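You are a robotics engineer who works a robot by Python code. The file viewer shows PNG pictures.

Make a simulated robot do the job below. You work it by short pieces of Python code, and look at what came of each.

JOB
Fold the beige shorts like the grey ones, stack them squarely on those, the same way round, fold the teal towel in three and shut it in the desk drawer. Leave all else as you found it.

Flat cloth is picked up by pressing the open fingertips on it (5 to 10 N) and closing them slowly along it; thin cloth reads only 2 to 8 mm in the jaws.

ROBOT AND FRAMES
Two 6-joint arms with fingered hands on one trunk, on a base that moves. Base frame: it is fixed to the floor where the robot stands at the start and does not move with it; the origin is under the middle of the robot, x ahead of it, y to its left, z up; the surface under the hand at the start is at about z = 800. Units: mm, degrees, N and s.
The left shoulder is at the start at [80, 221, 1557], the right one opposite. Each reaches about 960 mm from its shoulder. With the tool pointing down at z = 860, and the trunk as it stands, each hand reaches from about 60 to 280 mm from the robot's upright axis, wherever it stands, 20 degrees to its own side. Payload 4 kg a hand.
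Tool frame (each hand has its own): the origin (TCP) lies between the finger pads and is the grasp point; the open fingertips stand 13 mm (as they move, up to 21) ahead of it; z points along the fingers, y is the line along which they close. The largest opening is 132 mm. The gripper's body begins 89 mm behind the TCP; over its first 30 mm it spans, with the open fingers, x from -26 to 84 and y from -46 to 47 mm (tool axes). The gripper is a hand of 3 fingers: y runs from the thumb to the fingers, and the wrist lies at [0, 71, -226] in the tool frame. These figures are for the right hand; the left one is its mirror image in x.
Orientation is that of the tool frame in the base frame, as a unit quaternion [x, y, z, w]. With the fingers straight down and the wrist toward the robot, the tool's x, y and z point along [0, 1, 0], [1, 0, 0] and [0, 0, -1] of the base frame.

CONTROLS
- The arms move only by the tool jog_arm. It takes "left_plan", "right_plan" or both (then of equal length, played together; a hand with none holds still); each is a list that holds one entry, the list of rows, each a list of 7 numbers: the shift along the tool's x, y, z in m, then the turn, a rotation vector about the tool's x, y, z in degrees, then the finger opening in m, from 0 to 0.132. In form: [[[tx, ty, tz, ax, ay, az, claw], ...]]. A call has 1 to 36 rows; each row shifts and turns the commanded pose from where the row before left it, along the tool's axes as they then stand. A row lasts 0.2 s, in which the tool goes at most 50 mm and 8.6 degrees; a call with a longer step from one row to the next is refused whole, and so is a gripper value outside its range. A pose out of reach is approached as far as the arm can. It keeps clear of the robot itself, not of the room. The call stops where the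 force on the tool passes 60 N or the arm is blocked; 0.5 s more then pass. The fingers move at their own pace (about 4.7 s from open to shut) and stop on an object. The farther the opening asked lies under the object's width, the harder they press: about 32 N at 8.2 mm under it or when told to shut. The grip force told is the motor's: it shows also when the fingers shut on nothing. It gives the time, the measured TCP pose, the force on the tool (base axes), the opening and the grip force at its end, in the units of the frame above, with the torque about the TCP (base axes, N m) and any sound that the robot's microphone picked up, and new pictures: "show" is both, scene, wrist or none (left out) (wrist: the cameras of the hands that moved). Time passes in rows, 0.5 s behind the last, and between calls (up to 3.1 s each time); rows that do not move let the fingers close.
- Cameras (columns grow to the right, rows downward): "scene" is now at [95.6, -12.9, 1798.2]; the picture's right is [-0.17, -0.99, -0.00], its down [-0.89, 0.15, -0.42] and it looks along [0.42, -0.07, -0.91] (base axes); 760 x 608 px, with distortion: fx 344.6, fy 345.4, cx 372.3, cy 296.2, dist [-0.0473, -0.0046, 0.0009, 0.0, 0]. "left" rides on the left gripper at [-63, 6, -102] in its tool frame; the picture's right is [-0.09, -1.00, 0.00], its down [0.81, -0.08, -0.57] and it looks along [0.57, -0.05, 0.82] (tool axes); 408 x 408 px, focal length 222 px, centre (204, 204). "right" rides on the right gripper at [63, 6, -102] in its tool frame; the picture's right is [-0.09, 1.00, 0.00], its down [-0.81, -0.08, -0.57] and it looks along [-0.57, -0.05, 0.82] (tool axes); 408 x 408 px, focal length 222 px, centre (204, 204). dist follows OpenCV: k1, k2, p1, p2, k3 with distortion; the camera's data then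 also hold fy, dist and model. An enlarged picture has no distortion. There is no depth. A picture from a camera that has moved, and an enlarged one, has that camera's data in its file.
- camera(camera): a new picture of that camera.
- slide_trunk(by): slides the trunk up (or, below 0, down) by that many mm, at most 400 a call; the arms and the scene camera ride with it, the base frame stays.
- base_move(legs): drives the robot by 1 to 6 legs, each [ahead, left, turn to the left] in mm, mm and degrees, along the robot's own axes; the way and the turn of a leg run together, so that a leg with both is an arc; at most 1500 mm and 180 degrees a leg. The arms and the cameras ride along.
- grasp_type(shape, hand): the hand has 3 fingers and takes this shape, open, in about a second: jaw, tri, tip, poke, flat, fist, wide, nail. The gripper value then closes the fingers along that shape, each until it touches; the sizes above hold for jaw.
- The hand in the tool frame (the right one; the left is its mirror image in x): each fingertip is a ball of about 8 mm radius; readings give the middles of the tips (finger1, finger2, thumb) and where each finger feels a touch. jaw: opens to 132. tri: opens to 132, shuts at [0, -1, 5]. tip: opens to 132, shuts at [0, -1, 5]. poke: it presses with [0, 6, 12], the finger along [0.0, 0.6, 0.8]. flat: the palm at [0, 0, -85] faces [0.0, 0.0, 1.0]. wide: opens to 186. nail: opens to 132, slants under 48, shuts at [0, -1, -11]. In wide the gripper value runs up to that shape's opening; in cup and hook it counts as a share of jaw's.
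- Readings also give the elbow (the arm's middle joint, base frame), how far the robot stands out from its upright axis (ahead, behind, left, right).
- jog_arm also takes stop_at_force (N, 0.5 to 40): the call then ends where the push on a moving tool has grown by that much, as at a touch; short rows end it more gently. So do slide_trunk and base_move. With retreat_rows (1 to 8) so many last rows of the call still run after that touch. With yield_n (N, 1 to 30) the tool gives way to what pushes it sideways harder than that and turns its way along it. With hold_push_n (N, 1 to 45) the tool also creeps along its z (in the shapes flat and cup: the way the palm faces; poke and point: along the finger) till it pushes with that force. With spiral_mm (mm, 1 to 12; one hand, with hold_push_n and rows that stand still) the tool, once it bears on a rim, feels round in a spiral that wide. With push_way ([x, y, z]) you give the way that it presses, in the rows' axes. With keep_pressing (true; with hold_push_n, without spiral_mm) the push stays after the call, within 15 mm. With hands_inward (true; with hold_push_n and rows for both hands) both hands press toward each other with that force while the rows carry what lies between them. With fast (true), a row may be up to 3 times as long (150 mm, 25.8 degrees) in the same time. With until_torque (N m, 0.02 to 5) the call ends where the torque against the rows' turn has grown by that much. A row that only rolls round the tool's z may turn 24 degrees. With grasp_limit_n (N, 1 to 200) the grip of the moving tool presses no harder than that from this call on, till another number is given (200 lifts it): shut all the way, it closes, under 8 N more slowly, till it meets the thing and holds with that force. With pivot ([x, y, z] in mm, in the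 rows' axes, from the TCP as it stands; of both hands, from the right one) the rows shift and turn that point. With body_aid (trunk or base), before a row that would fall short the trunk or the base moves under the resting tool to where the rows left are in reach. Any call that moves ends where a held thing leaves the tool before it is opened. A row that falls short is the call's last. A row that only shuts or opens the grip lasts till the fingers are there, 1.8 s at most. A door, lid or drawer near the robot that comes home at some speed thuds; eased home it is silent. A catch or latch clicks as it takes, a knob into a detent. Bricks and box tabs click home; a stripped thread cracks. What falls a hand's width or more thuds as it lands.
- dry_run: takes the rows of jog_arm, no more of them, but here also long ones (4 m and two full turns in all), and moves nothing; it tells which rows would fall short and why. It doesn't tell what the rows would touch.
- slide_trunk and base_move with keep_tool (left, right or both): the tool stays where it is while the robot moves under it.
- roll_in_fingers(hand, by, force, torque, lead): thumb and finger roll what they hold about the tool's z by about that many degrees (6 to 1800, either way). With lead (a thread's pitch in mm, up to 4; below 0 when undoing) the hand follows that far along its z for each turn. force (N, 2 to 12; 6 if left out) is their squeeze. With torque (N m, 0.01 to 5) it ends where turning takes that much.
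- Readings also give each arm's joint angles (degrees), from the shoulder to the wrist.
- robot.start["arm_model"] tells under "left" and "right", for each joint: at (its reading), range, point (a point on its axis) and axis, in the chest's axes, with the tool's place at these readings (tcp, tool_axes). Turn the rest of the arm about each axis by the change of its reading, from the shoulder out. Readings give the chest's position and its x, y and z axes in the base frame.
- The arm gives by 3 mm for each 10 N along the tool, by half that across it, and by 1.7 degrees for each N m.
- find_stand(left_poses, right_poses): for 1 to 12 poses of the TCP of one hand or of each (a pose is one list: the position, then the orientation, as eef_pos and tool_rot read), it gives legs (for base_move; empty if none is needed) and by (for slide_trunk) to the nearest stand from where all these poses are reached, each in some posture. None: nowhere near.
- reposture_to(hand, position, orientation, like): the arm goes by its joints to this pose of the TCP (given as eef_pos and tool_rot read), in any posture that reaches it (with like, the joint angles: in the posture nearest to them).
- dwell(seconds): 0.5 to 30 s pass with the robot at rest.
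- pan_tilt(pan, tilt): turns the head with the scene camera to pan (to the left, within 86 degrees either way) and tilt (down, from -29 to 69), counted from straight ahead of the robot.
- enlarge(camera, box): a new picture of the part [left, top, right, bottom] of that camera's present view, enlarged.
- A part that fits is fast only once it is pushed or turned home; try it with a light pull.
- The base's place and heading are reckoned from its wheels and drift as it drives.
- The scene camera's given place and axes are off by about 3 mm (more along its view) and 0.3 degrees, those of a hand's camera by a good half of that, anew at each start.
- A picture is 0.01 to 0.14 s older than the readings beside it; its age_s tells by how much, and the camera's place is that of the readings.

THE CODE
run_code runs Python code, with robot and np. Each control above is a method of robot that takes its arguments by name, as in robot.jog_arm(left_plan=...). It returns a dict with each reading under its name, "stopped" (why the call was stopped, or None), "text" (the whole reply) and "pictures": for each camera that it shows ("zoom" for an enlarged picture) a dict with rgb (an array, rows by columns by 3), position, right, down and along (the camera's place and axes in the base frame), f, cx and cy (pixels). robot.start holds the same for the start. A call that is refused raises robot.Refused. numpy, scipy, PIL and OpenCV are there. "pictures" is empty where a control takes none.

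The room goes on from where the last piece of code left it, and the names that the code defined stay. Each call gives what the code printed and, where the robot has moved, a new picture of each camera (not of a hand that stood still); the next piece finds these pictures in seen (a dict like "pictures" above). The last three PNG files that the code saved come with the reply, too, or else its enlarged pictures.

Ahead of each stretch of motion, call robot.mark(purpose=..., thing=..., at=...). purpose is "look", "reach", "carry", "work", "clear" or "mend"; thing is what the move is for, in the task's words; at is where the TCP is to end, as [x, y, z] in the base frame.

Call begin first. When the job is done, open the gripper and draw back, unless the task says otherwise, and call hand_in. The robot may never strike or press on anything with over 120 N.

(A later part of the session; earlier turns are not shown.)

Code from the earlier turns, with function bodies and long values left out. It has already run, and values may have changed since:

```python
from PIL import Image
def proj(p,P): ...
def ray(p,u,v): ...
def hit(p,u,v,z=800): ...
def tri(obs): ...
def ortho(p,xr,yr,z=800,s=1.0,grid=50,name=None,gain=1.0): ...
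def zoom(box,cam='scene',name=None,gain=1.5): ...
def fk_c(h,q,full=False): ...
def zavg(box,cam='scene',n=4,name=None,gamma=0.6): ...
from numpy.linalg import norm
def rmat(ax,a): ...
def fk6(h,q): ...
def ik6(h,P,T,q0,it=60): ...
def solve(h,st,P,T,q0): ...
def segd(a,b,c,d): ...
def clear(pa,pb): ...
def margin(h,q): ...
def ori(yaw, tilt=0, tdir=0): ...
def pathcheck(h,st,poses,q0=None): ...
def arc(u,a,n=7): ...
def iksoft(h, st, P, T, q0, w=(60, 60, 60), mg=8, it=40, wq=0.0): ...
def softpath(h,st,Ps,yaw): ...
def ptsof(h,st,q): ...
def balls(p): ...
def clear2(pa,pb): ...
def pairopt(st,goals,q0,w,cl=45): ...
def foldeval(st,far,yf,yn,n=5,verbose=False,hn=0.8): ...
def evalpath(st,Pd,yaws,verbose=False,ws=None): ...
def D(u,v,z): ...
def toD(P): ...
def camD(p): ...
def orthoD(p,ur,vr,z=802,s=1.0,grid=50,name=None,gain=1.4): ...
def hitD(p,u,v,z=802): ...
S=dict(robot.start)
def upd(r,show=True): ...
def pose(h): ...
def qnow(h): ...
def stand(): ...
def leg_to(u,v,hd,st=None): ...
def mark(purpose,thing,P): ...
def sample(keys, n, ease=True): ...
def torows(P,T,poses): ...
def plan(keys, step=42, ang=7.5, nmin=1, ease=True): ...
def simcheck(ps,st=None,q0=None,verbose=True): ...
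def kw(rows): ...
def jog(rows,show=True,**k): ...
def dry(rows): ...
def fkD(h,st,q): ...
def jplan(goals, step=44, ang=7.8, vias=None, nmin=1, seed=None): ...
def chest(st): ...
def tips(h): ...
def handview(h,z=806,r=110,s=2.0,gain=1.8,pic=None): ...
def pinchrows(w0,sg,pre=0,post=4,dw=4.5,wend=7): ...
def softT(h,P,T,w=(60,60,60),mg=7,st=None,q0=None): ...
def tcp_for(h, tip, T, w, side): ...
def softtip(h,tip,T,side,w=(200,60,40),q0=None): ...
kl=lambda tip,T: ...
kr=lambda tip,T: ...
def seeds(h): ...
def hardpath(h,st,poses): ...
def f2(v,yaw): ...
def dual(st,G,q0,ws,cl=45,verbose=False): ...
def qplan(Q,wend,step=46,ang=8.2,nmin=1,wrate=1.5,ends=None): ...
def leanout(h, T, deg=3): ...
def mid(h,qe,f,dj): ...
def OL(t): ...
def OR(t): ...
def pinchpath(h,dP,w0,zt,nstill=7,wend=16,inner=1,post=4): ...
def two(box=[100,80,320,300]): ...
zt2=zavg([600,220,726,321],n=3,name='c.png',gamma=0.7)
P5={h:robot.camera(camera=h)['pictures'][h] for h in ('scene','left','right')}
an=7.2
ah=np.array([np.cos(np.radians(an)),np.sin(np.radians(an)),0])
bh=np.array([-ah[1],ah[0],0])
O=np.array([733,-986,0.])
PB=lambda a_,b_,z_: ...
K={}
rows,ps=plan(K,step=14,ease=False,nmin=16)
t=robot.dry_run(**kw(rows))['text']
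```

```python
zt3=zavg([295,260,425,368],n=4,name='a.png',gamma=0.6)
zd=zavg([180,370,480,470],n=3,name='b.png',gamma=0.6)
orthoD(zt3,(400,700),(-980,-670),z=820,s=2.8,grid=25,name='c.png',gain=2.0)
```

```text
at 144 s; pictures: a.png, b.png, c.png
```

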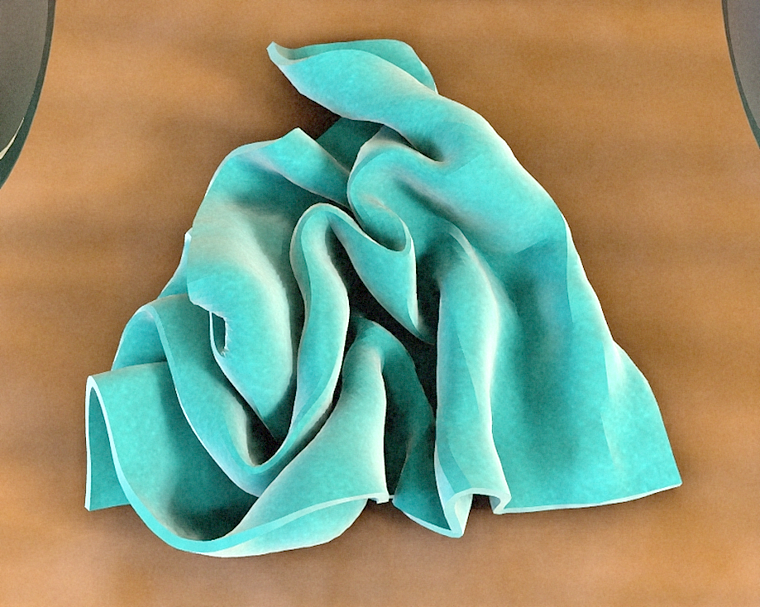

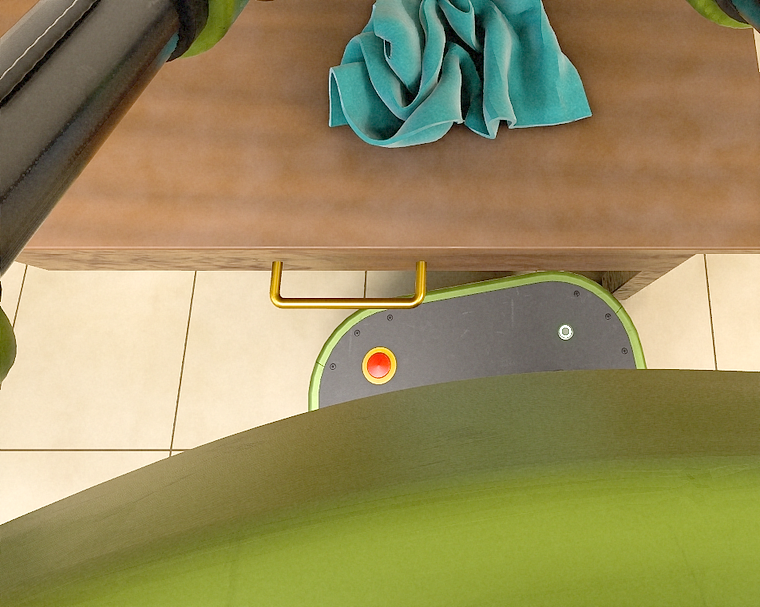

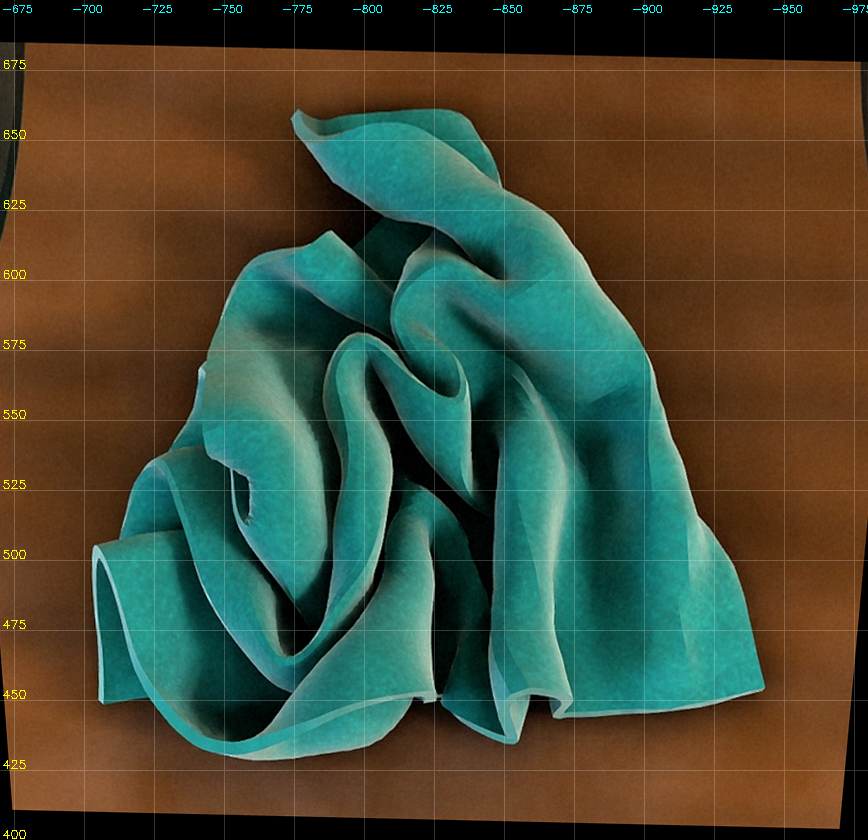

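```python
za=zavg([345,332,390,368],n=5,name='a.png',gamma=0.5)
zb_=zavg([300,300,360,348],n=5,name='b.png',gamma=0.5)
zc_=zavg([330,260,390,308],n=5,name='c.png',gamma=0.5)
```

```text
at 144 s; pictures: a.png, b.png, c.png
```

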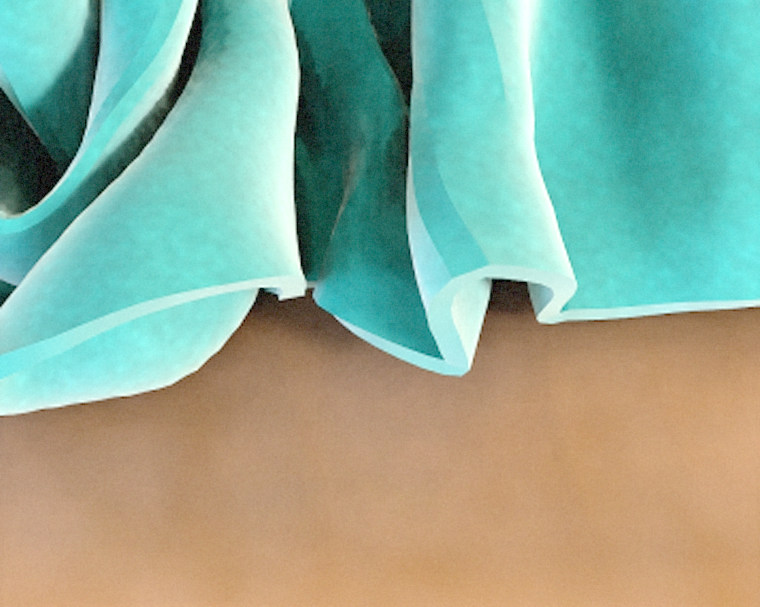

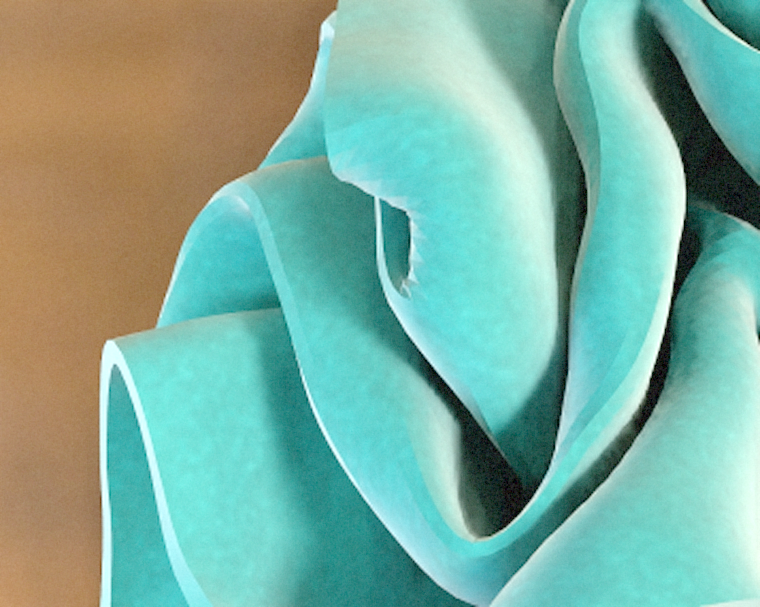

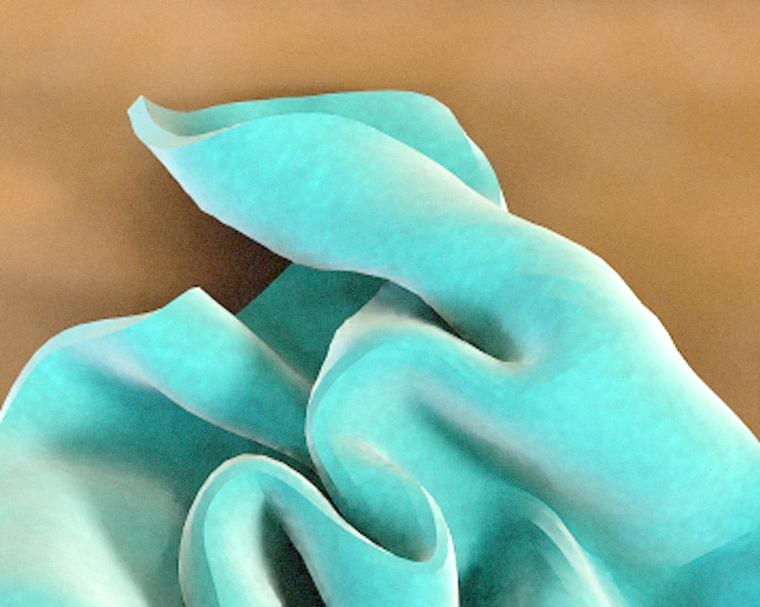

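```python
rows,ps=plan({'left':[((740,-725,945),ori(184,4,4),50),((540,-700,925),ori(180),30),((460,-694,872),ori(180),26)],'right':[((750,-918,945),ori(175,4,4),60),((550,-916,925),ori(180),50),((470,-914,872),ori(180),46)]},step=46)
q=simcheck(ps); t=robot.dry_run(**kw(rows))['text']; print(t)
if 'every row is in reach' in t:
    mark('reach','teal towel',(470,-914,872)); r=jog(rows)
    P7={h:robot.camera(camera=h)['pictures'][h] for h in ('scene','left','right')}
    zs7=zavg([280,130,480,290],n=2,name='a.png',gamma=0.7)
    orthoD(zs7,(660,1080),(-1080,-620),z=848,s=1.8,name='b.png',gain=1.7)
    two([60,40,360,340])
```

```text
n 20 err [0, 0, 0, 0, 0, 0, 0, 0, 0, 0, 0, 0, 0, 0, 0, 0, 0, 0, 0, 0] 
 minmargin 3 clear 48 max u 945 {'left': array([ -28.,  -21.,  141.,  -12.,  -82., -163.]), 'right': array([ -35.,  -22.,  142.,  -26.,  -89., -143.])}
every row is in reach
left fingertips at the last pose, as now bent (base frame): [[495.0, -625.0, 864.0], [497.0, -649.0, 864.0], [588.0, -626.0, 866.0]]
right fingertips at the last pose, as now bent (base frame): [[535.0, -868.0, 868.0], [533.0, -844.0, 868.0], [626.0, -844.0, 869.0]]
t 148.8 stopped None stand [ 135.5 -847.7    8.5 1326. ]
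  left [ 460.  -693.4  869.7] F [0.1 0.6 0.7] w 25.5 g 0.1 q [-28.2, -20.7, 0.0, 139.8, -12.7, -80.9, -162.6]
  right [ 470.2 -915.2  873.3] F [-0.2 -0.6  0.4] w 47.9 g 0.0 q [-34.0, -22.5, 0.0, 141.7, -25.7, -87.7, -144.2]
at 149 s; pictures: scene, right, left, a.png, b.png, d.png
```

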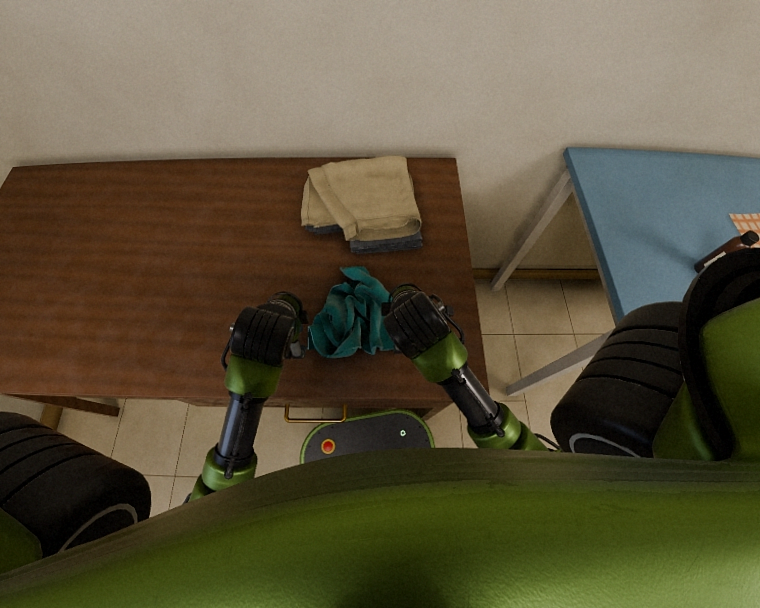

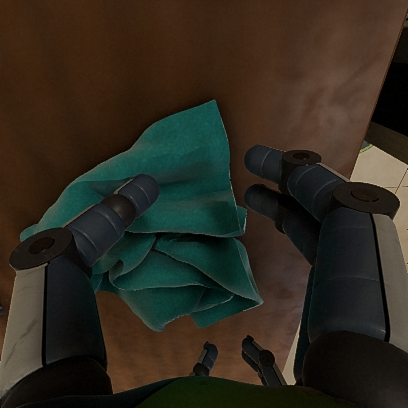

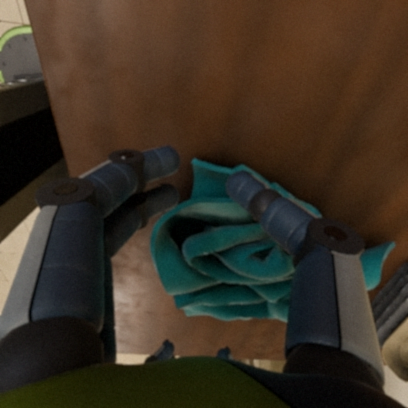

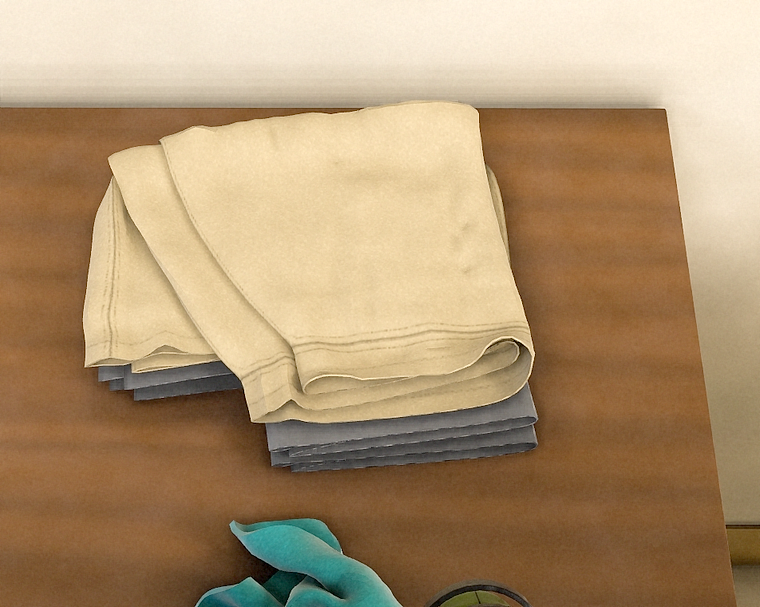

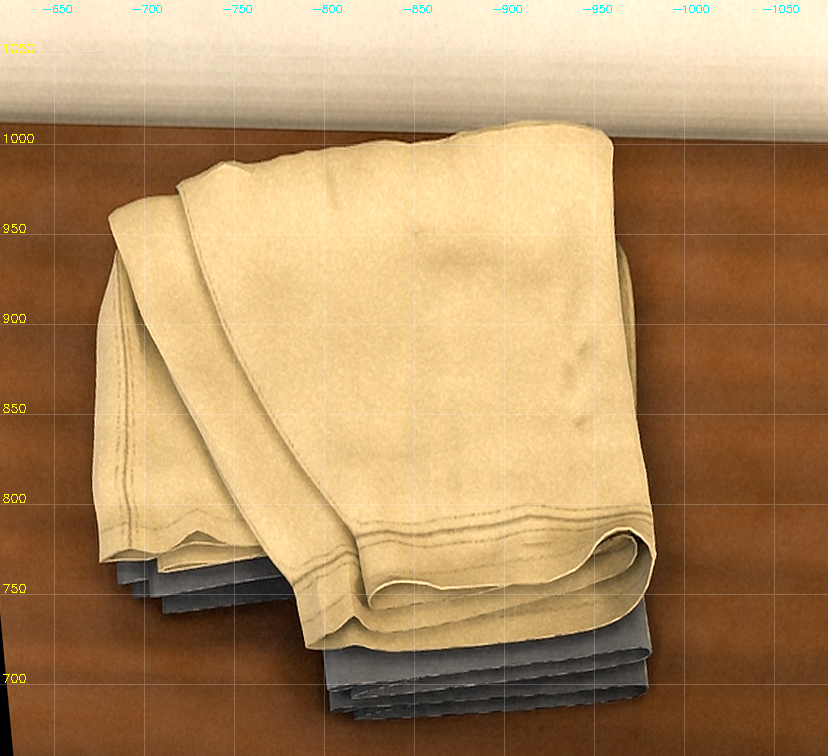

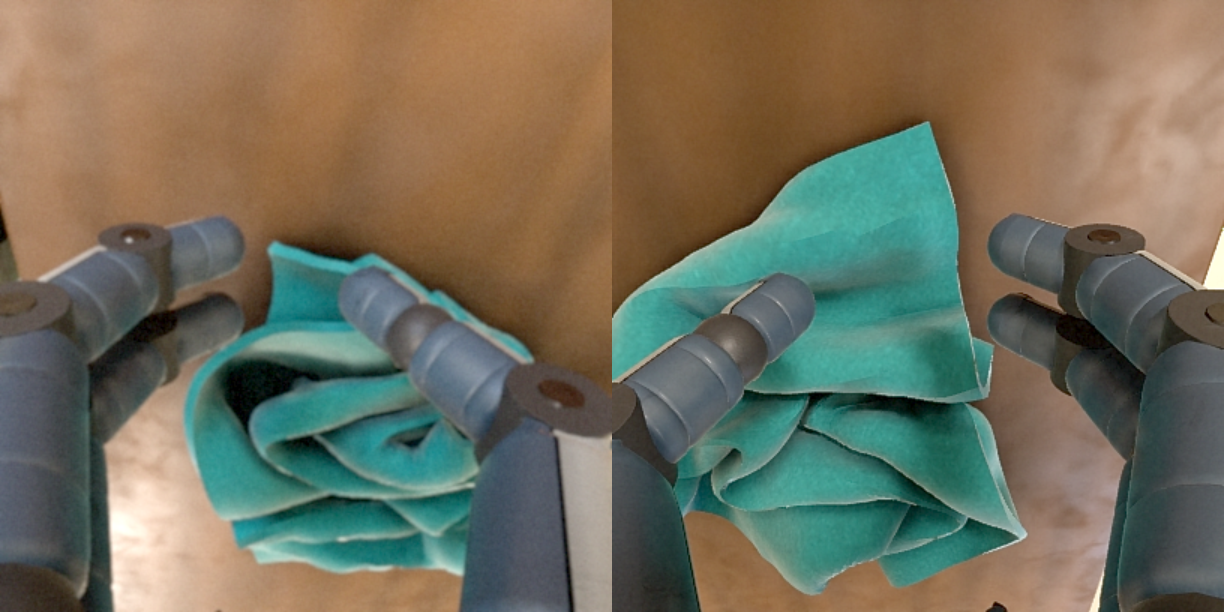

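```python
for nm,o in dict(C2=[(P7['left'],193.5,158.5),(zt3,87,508)],C1=[(P7['right'],215,100),(zt3,681,485)],C3=[(P7['left'],394,242),(zt3,271,45)]).items():
    X,e=tri(o); print(nm,np.round(toD(X),1),e)
# loop edge: intersect scene rays with the curve seen by the left camera
cur=np.array([(228,197),(215,196.5),(200,197),(185,200),(172,207),(160,218),(153,232),(152,250)],float)
cur=np.array([np.interp(np.linspace(0,7,200),np.arange(8),cur[:,i]) for i in (0,1)]).T
for p in [(95,380),(104,410),(116,465),(135,505),(170,538)]:
    zs=np.arange(805,880,.5); X=np.array([hit(zt3,*p,z) for z in zs]); uv=proj(P7['left'],X); d=np.sqrt(((uv[:,None]-cur[None])**2).sum(-1)).min(1); i=d.argmin(); print(p,np.round(toD(X[i]),1),round(d[i],1))
Image.fromarray(np.hstack([handview('left',z=808,r=80,s=3),handview('right',z=808,r=80,s=3)])).save('a.png')
```

```text
C2 [ 452.3 -703.2  807.2] [array([1.2, 0.8]), array([-1.3,  2.5])]
C1 [ 459.8 -946.3  797.3] [array([-0.7,  0.9]), array([1.4, 1.2])]
C3 [ 664.8 -775.5  807.8] [array([2., 0.]), array([1.9, 2.9])]
(95, 380) [ 492.  -712.1  851.5] 24.5
(104, 410) [ 482.3 -714.9  843.5] 7.4
(116, 465) [ 462.2 -719.3  835.5] 0.3
(135, 505) [ 447.3 -726.7  830.5] 0.2
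(170, 538) [ 426.6 -744.6  856.5] 0.2
at 149 s; pictures: a.png
```

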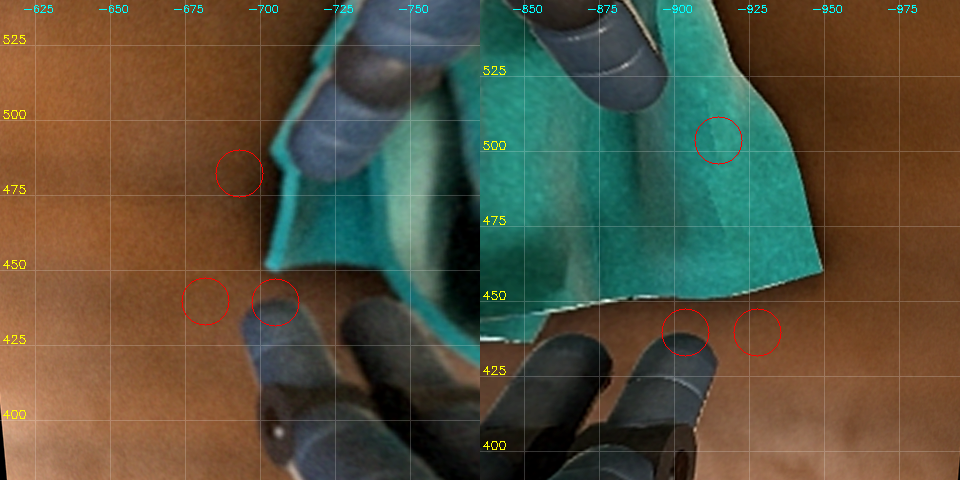

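```python
rows,ps=plan({'left':[((452,-691,843),ori(180),29),((451,-697,827),ori(180),29),((454,-712,825),ori(180),29),((463,-716,822),ori(180),29)],'right':[((472,-917,860),ori(180),46),((473,-919,848),ori(180),46),((474,-920,835),ori(180),46),((474,-920,823),ori(180),46)]},step=14)
q=simcheck(ps)
mark('reach','teal towel',(463,-716,822)); r=jog(rows)
two([90,70,310,290])
```

```text
n 8 err [0, 0, 0, 0, 0, 0, 0, 0] 
 minmargin 6 clear 94 max u 474 {'left': array([ -32.,  -22.,  133.,  -16.,  -74., -157.]), 'right': array([ -33.,  -25.,  135.,  -26.,  -79., -140.])}
t 150.8 stopped None stand [ 135.5 -847.7    8.5 1326. ]
  left [ 463.2 -716.2  822.2] F [-0.5 -0.2  0.8] w 27.4 g 0.1 q [-33.2, -21.4, 0.0, 132.0, -16.3, -73.7, -155.9]
  right [ 473.8 -919.8  822.7] F [ 0.3 -0.1  0.1] w 47.7 g 0.0 q [-32.4, -25.4, 0.0, 134.8, -25.4, -78.1, -141.2]
at 151 s; pictures: scene, right, left, d.png
```

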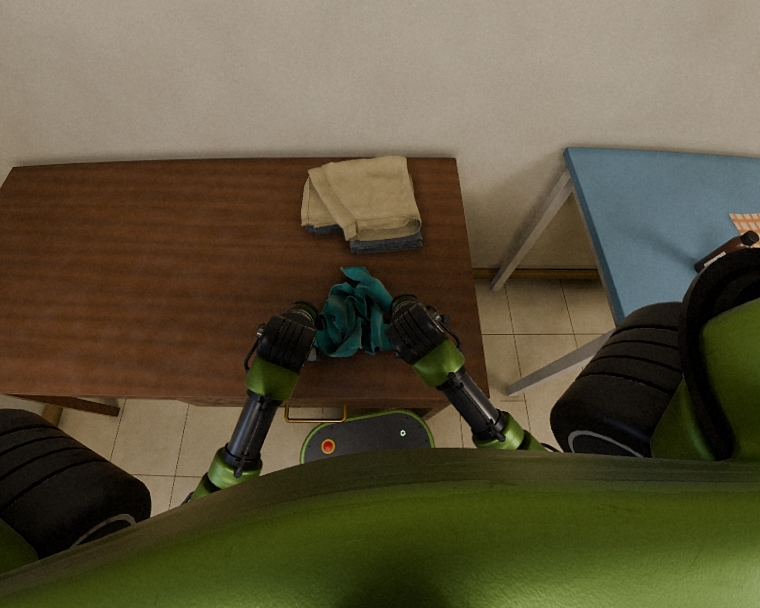

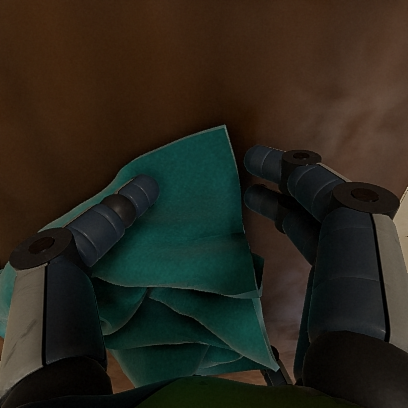

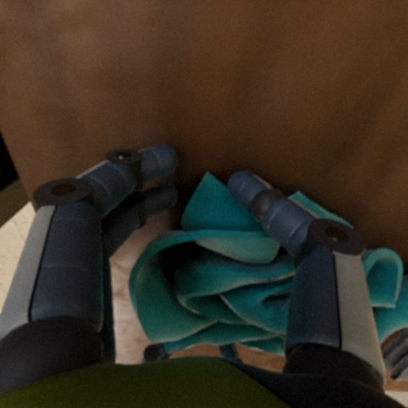

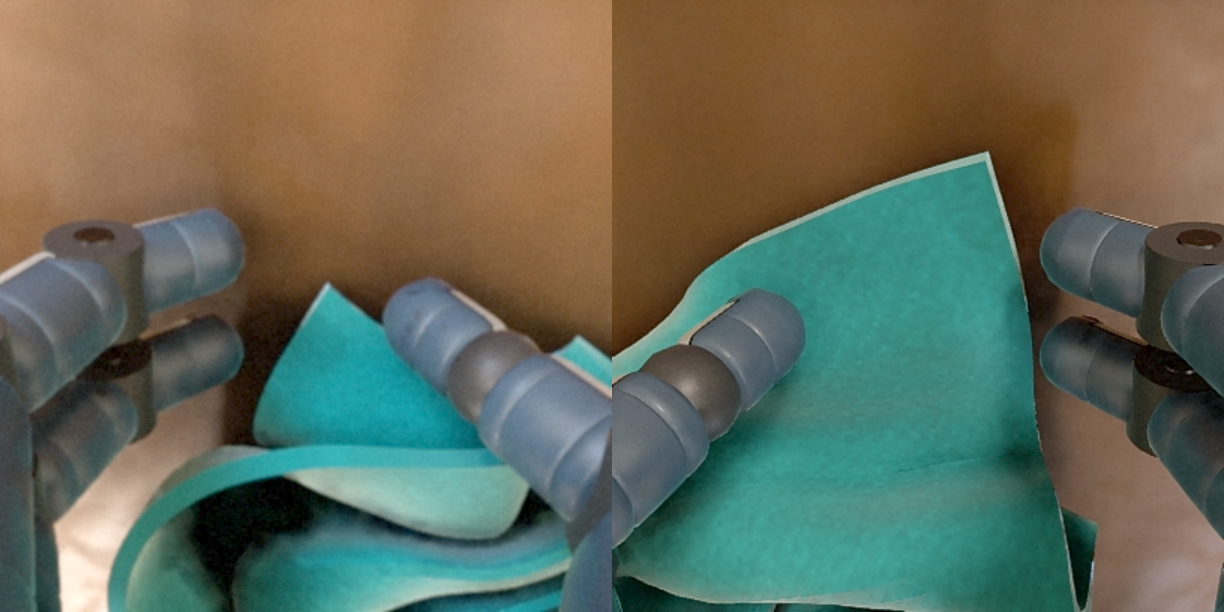

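```python
zl=zavg([120,110,340,330],cam='left',n=3)
Image.fromarray(np.hstack([handview('left',z=808,r=80,s=4,pic=zl,gain=2.4)])).save('a.png')
zs=zavg([285,290,365,370],n=3,name='b.png',gamma=0.6)
print(tips('left'))
```

```text
[[ 440.94530976 -704.10419157  817.08745383]
 [ 440.47461531 -728.30256905  817.32614551]
 [ 486.50488963 -715.73277995  818.89593785]]
at 151 s; pictures: a.png, b.png
```

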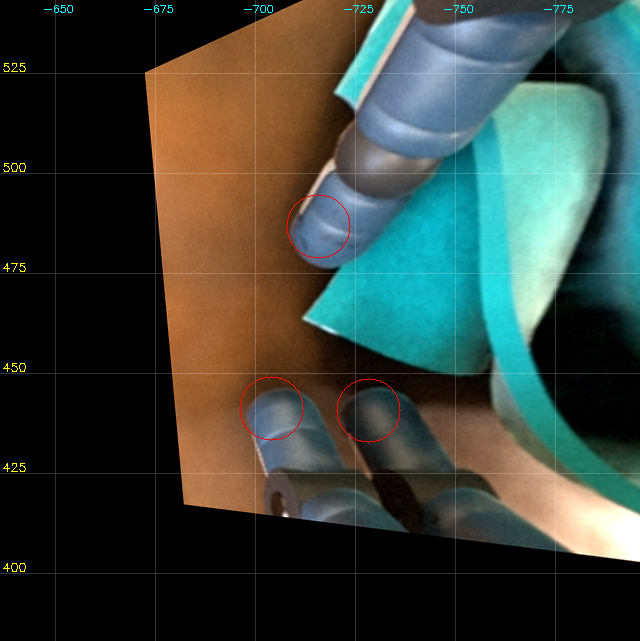

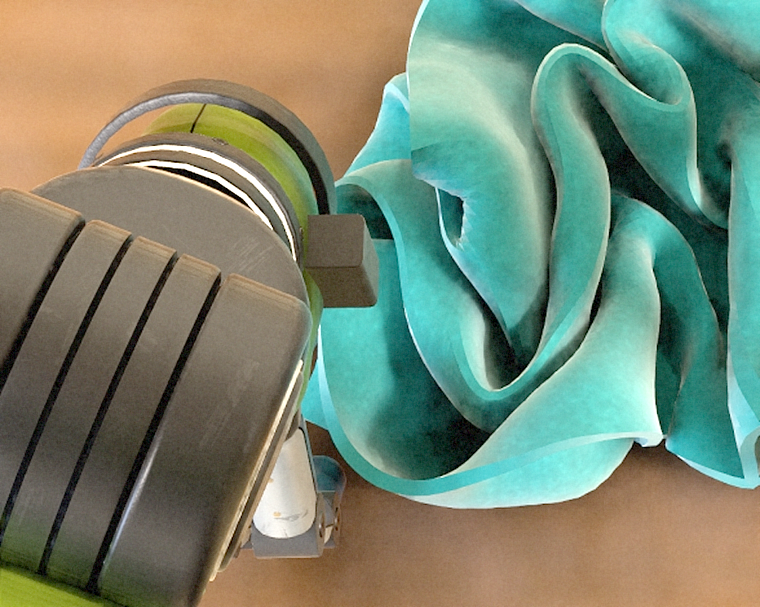

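```python
T3=ori(180,4,180)
rows,ps=plan({'left':[((452,-716,831),T3,29),((446,-724,830),T3,29),((446,-725,823),T3,29)]},step=9)
mark('reach','teal towel',(446,-725,823)); r=jog(rows)
zl=zavg([120,110,340,330],cam='left',n=2,name='b.png',gamma=0.6)
Image.fromarray(np.hstack([handview('left',z=808,r=80,s=4,pic=zl,gain=2.4)])).save('a.png')
```

```text
t 152.2 stopped None stand [ 135.5 -847.7    8.5 1326. ]
  left [ 446.1 -724.6  823.2] F [-0.1  0.8  0.6] w 27.4 g 0.0 q [-35.2, -20.4, 0.0, 132.3, -15.8, -79.6, -154.5]
  right [ 473.8 -919.7  822.7] F [ 0.  -0.5 -0.2] w 47.7 g 0.1 q [-32.4, -25.5, 0.0, 134.8, -25.4, -78.1, -141.2]
at 152 s; pictures: scene, left, b.png, a.png
```

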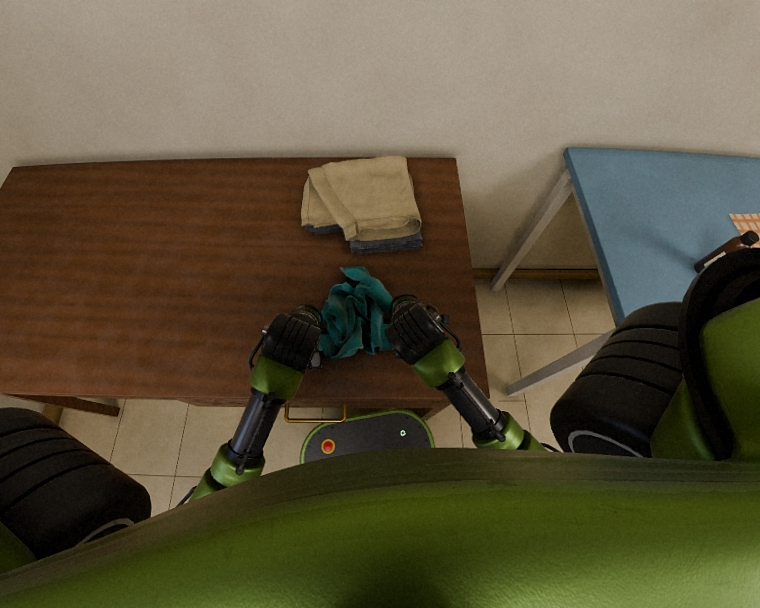

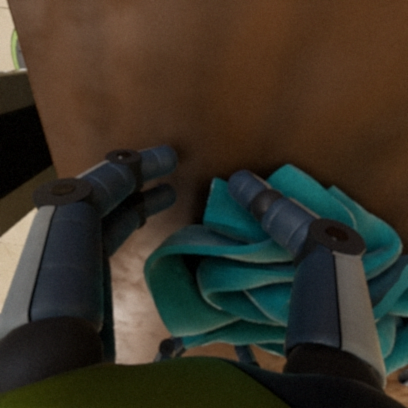

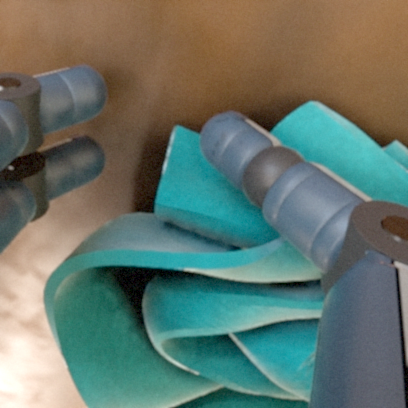

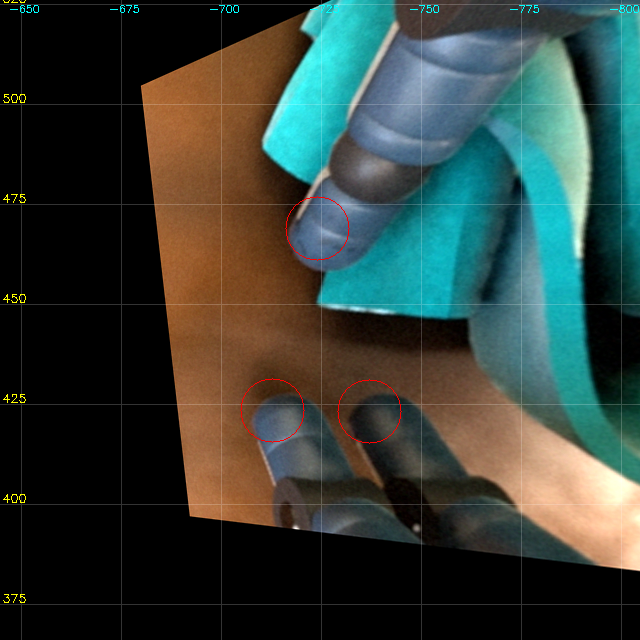

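```python
P,T=pose('left'); Pa=np.array([435.5,-733.5,821.])
L=[(np.array([440,-727,823.]),T,29),(Pa+[0,0,1.5],T,29),(Pa,T,29)]+[(Pa-[0,0,2],T,29)]*7
rowsR=pinchpath('right',(0,0),46,818,nstill=7,wend=12,inner=-1,post=3)
n=len(rowsR)-len(L); fs=0.5*np.arange(1,n+1)/n+0.5*(0.5-0.5*np.cos(np.pi*np.arange(1,n+1)/n))
L+=[(Pa+[-8*f,72*f,-2],T,29) for f in fs]
mark('reach','teal towel',L[-1][0]); r=jog({'left':torows(P,T,L),'right':rowsR},hold_push_n=6)
print(S['right_fingertips'])
two([90,70,330,310])
Image.fromarray(np.hstack([handview('left',z=806,r=110,s=3,gain=2.4)])).save('a.png')
```

```text
t 157.1 stopped None stand [ 135.5 -847.7    8.5 1326. ]
  left [ 426.9 -663.   816.5] F [ 0.1 -2.   5.1] w 28.5 g 0.1 q [-21.4, -27.7, 0.0, 135.8, -8.0, -72.7, -166.7]
  right [ 489.6 -919.7  813.2] F [-1.6 -1.3  6.7] w 16.5 g 32.2 q [-29.5, -23.6, 0.0, 131.9, -24.0, -76.1, -143.3]
[[11.3, 10.0, 3.1], [-11.5, 11.0, 3.3], [0.3, -9.4, -0.4]]
at 157 s; pictures: scene, right, left, d.png, a.png
```

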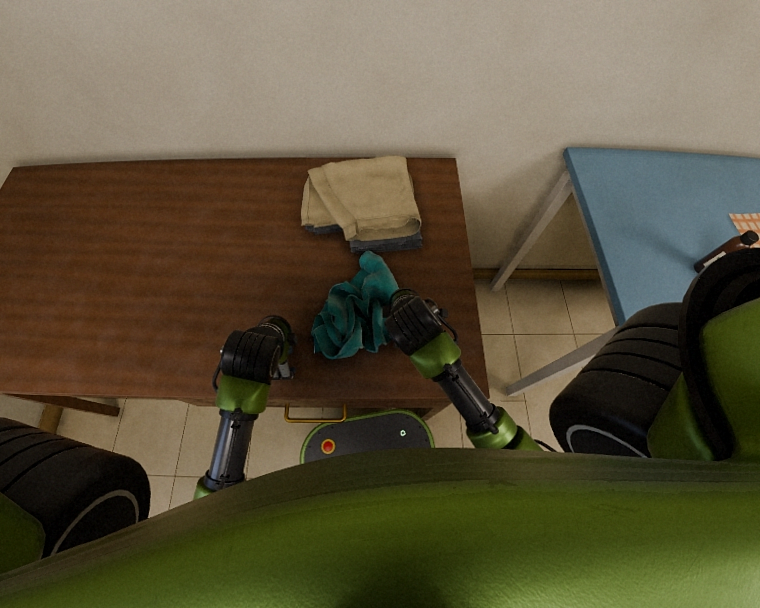

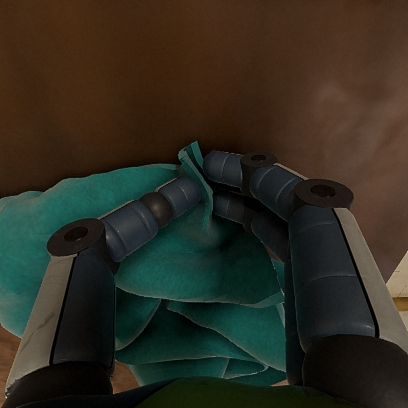

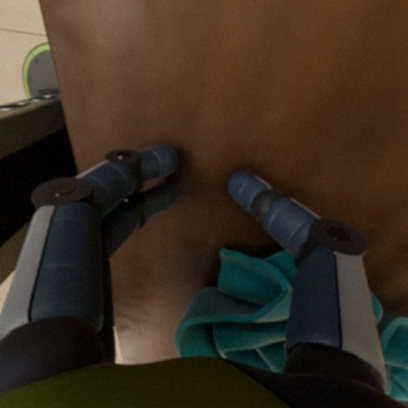

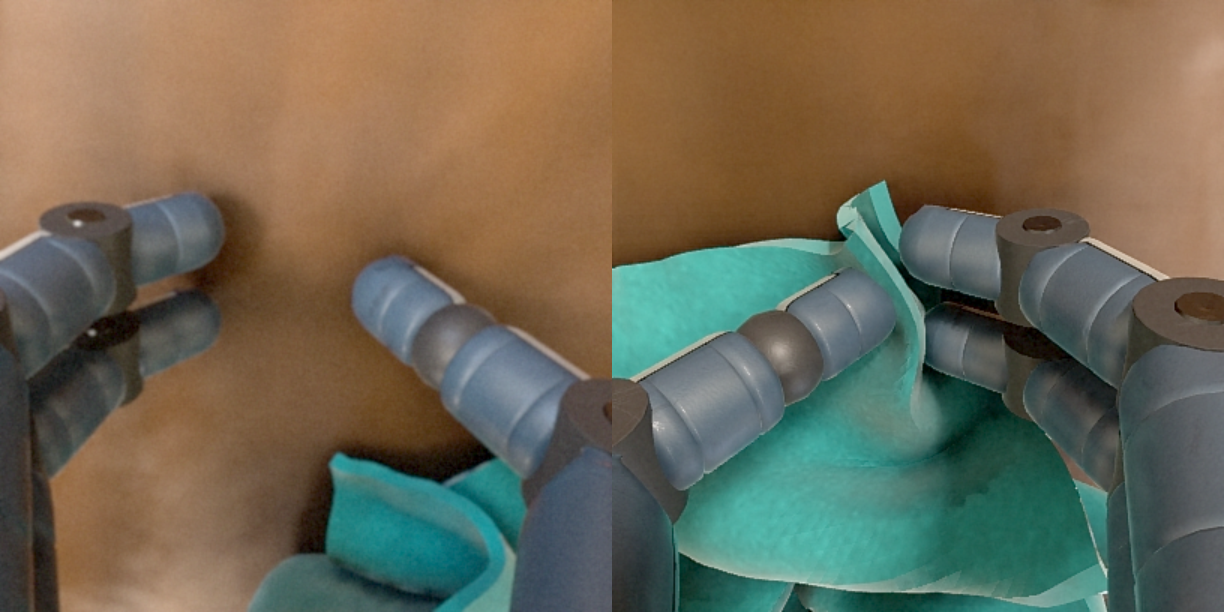

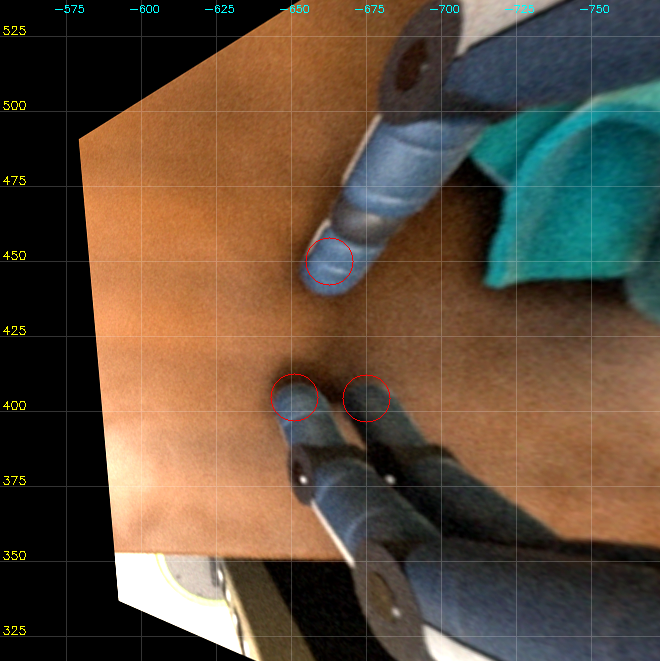

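```python
mark('work','teal towel',(520,-1075,925))
r=upd(robot.slide_trunk(by=75))
rows,ps=plan({'right':[((500,-990,915),ori(168),0),((515,-1075,925),ori(152),0)]},step=25)
q=simcheck(ps); t=robot.dry_run(**kw(rows))['text']; print(t)
if 'every row is in reach' in t:
    r=jog(rows)
    zt4=zavg([280,230,480,390],n=2,name='a.png',gamma=0.6)
    zl=zavg([130,130,380,380],cam='left',n=2,name='b.png',gamma=0.6)
```

```text
t 158.6 stopped None stand [ 135.5 -847.7    8.5 1400.4]
  left [ 426.8 -661.4  888.6] F [ 0.1  0.2 -0.1] w 28.6 g 0.1 q [-21.2, -27.7, 0.0, 135.4, -8.0, -72.8, -166.9]
  right [ 490.  -919.6  886.3] F [ 0.2  0.2 -0.2] w 14.8 g 31.5 q [-29.6, -23.6, 0.0, 131.8, -24.1, -76.0, -143.2]
n 9 err [0, 0, 0, 0, 0, 0, 0, 0, 0] 
 minmargin 7 clear 153 max u 515 {'left': array([ -21.,  -28.,  135.,   -8.,  -73., -167.]), 'right': array([   4.,  -25.,  139.,  -21.,  -80., -150.])}
every row is in reach
right fingertips at the last pose, as now bent (base frame): [[630.0, -1012.0, 922.0], [637.0, -989.0, 922.0], [651.0, -1007.0, 925.0]]
t 161.0 stopped None stand [ 135.5 -847.7    8.5 1400.4]
  left [ 426.9 -661.5  889. ] F [ 0.1  0.4 -0.3] w 28.6 g 0.0 q [-21.2, -27.7, 0.0, 135.5, -8.0, -72.9, -166.9]
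  right [  514.6 -1075.8   925. ] F [ 0.2 -0.6 -1.4] w 14.2 g 32.3 q [5.0, -24.2, 0.0, 138.8, -19.9, -79.7, -150.9]
at 161 s; pictures: scene, right, left, a.png, b.png
```

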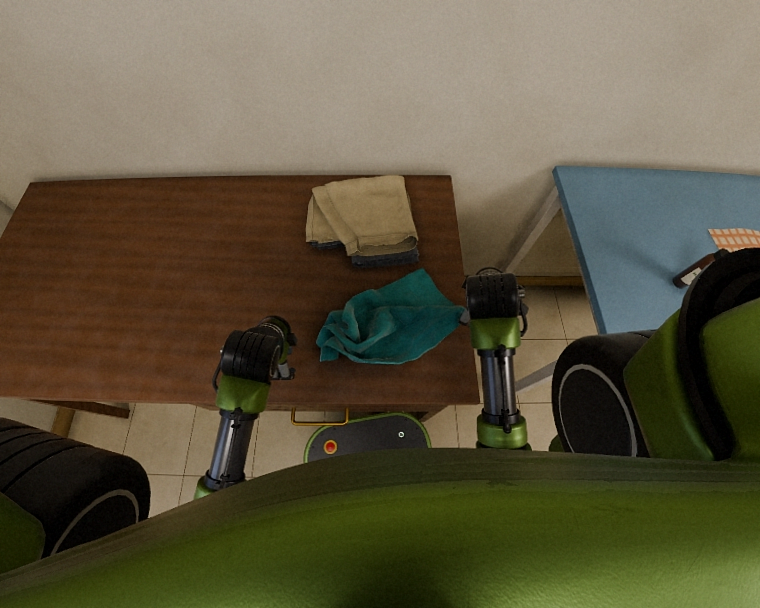

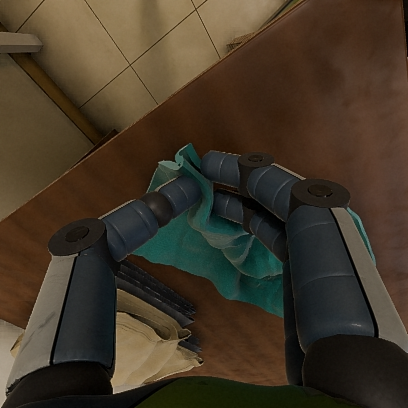

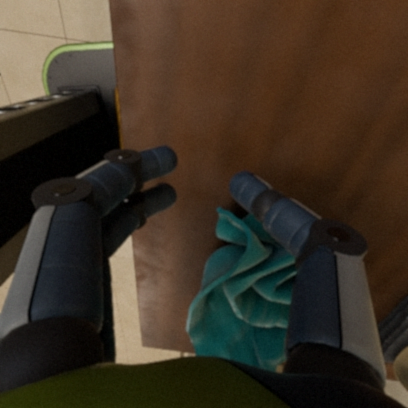

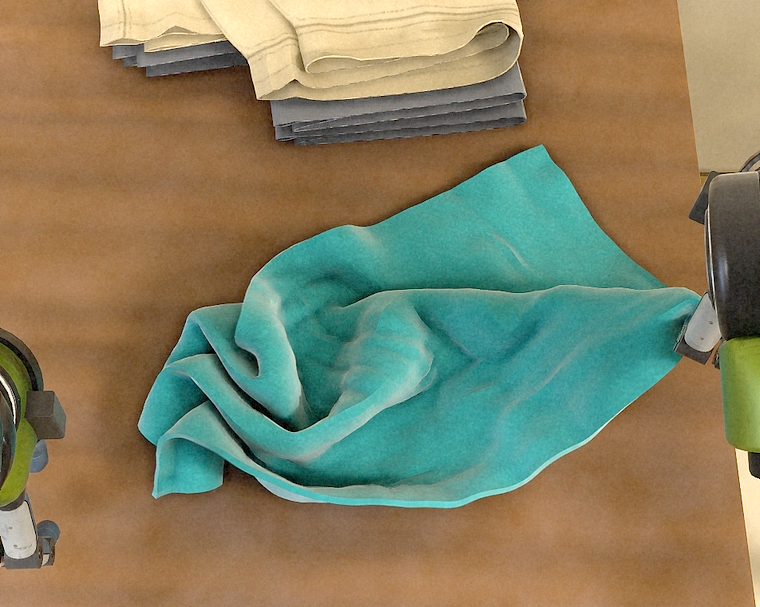

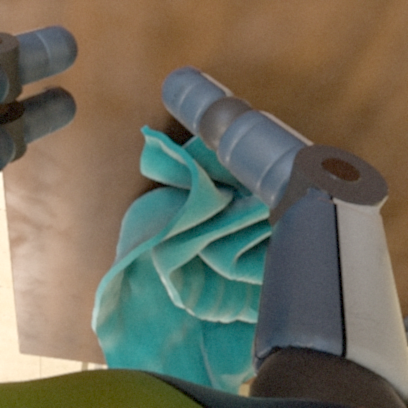

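```python
print([hitD(zt4,*p,805) for p in ((543,145),(490,168),(440,193),(570,185),(600,228))],hitD(zt4,524,125,806))
rows,ps=plan({'left':[((500,-760,935),ori(182),50),((590,-900,925),ori(188),50),((622,-975,880),ori(190),50)],'right':[((495,-1080,912),ori(152),0),((472,-1085,895),ori(150),0),((462,-1088,885),ori(150),0)]},step=45)
q=simcheck(ps); dry(rows)
q=simcheck({'left':[(np.array((625,-980,818.)),ori(190),0)]},q0=q)
```

```text
[array([ 703.6, -998.7,  805. ]), array([ 685.1, -958.1,  805. ]), array([ 665.2, -920.3,  805. ]), array([  669.6, -1015.5,   805. ]), array([  634.2, -1033.7,   805. ])] [ 720.4 -985.8  806. ]
n 16 err [0, 0, 0, 0, 0, 0, 0, 0, 0, 0, 0, 0, 0, 0, 0, 0] 
 minmargin 6 clear 38 max u 622 {'left': array([ -53.,   22.,   81.,  -32.,  -79., -126.]), 'right': array([   6.,  -36.,  139.,  -22.,  -69., -146.])}
every row is in reach
left fingertips at the last pose, as now bent (base frame): [[712.0, -886.0, 875.0], [719.0, -909.0, 875.0], [760.0, -884.0, 876.0]]
right fingertips at the last pose, as now bent (base frame): [[580.0, -1030.0, 882.0], [587.0, -1007.0, 882.0], [601.0, -1026.0, 885.0]]
n 1 err [0] 
 minmargin 45 clear 33 max u 625 {'left': array([ -53.,   23.,   69.,  -34.,  -70., -120.]), 'right': array([   6.,  -36.,  139.,  -22.,  -69., -146.])}
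at 161 s; pictures: scene
```

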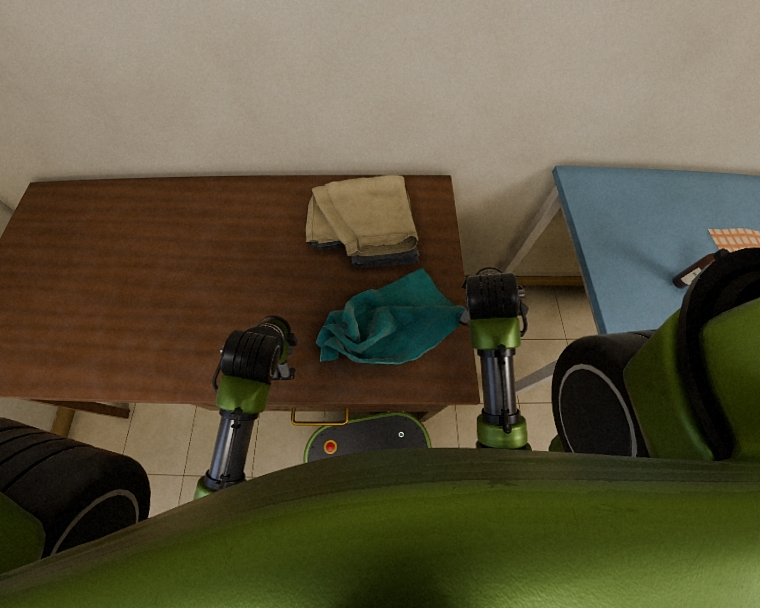

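```python
rows,ps=plan({'left':[((500,-760,935),ori(182),50),((590,-905,935),ori(188),50),((628,-992,875),ori(192),50)],'right':[((495,-1105,912),ori(149),0),((472,-1132,895),ori(145),0),((462,-1140,885),ori(143),0)]},step=45)
q=simcheck(ps); t=robot.dry_run(**kw(rows))['text']; print(t)
if 'every row is in reach' in t:
    mark('reach','teal towel',(628,-992,875)); r=jog(rows)
    Image.fromarray(np.hstack([handview('left',z=805,r=110,s=3,gain=2.4)])).save('a.png')
    zt4=zavg([280,230,500,400],n=2,name='b.png',gamma=0.6)
```

```text
n 17 err [0, 0, 0, 0, 0, 0, 0, 0, 0, 0, 0, 0, 0, 0, 0, 0, 0] 
 minmargin 6 clear 61 max u 628 {'left': array([ -54.,   25.,   75.,  -34.,  -79., -122.]), 'right': array([  22.,  -34.,  138.,  -16.,  -67., -155.])}
right hand would fall short: row 8, 9, 10, 11, 12, 13 (row 8: the arm would meet the robot's body; short by 10.0 mm and 1.0 degrees; no clear posture reaches the last pose from here; it does with the base -71.0 mm ahead and 71.0 to the left; it does with the tool turned by [-14.0, -4.0, 0.0] degrees about the base axes; with body_aid the robot looks for a place from which the rows are in reach)
left fingertips at the last pose, as now bent (base frame): [[721.0, -903.0, 870.0], [728.0, -926.0, 870.0], [768.0, -900.0, 871.0]]
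right fingertips at the last pose, as now bent (base frame): [[586.0, -1081.0, 882.0], [595.0, -1058.0, 882.0], [607.0, -1079.0, 885.0]]
at 161 s; pictures: scene
```

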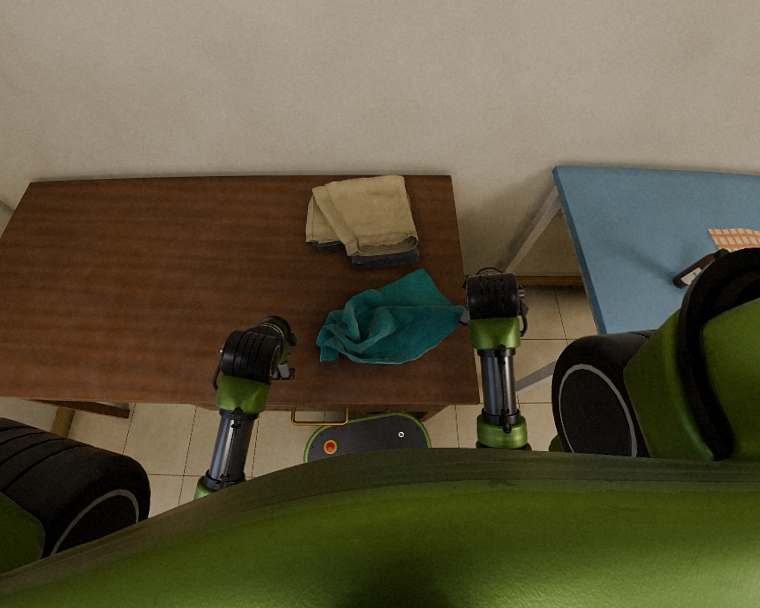

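```python
rows,ps=plan({'left':[((500,-760,935),ori(182),50),((590,-905,935),ori(188),50),((628,-992,875),ori(192),50)],'right':[((495,-1105,912),ori(150,8,170),0),((472,-1132,895),ori(148,14,170),0),((462,-1140,885),ori(147,16,170),0)]},step=45)
q=simcheck(ps); t=robot.dry_run(**kw(rows))['text']; print(t)
if 'every row is in reach' in t:
    mark('reach','teal towel',(628,-992,875)); r=jog(rows)
    Image.fromarray(np.hstack([handview('left',z=805,r=110,s=3,gain=2.4)])).save('a.png')
    zt4=zavg([280,230,500,400],n=2,name='b.png',gamma=0.6)
```

```text
n 17 err [0, 0, 0, 0, 0, 0, 0, 0, 0, 0, 0, 0, 0, 0, 0, 0, 0] 
 minmargin 6 clear 31 max u 628 {'left': array([ -54.,   25.,   75.,  -34.,  -79., -122.]), 'right': array([  22.,  -23.,  133.,  -13.,  -88., -165.])}
every row is in reach
left fingertips at the last pose, as now bent (base frame): [[721.0, -903.0, 870.0], [728.0, -926.0, 870.0], [768.0, -900.0, 871.0]]
right fingertips at the last pose, as now bent (base frame): [[586.0, -1082.0, 885.0], [593.0, -1059.0, 884.0], [606.0, -1078.0, 883.0]]
t 165.9 stopped None stand [ 135.5 -847.7    8.5 1400.4]
  left [ 628.7 -991.9  874.5] F [ 0.   0.3 -0.1] w 48.4 g 0.0 q [-54.2, 25.7, 0.0, 74.2, -34.0, -77.9, -121.7]
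  right [  462.8 -1140.2   884.2] F [0.2 0.2 0.8] w 14.1 g 31.5 q [23.0, -22.3, 0.0, 132.2, -12.4, -86.9, -166.0]
at 166 s; pictures: scene, right, left, a.png, b.png
```

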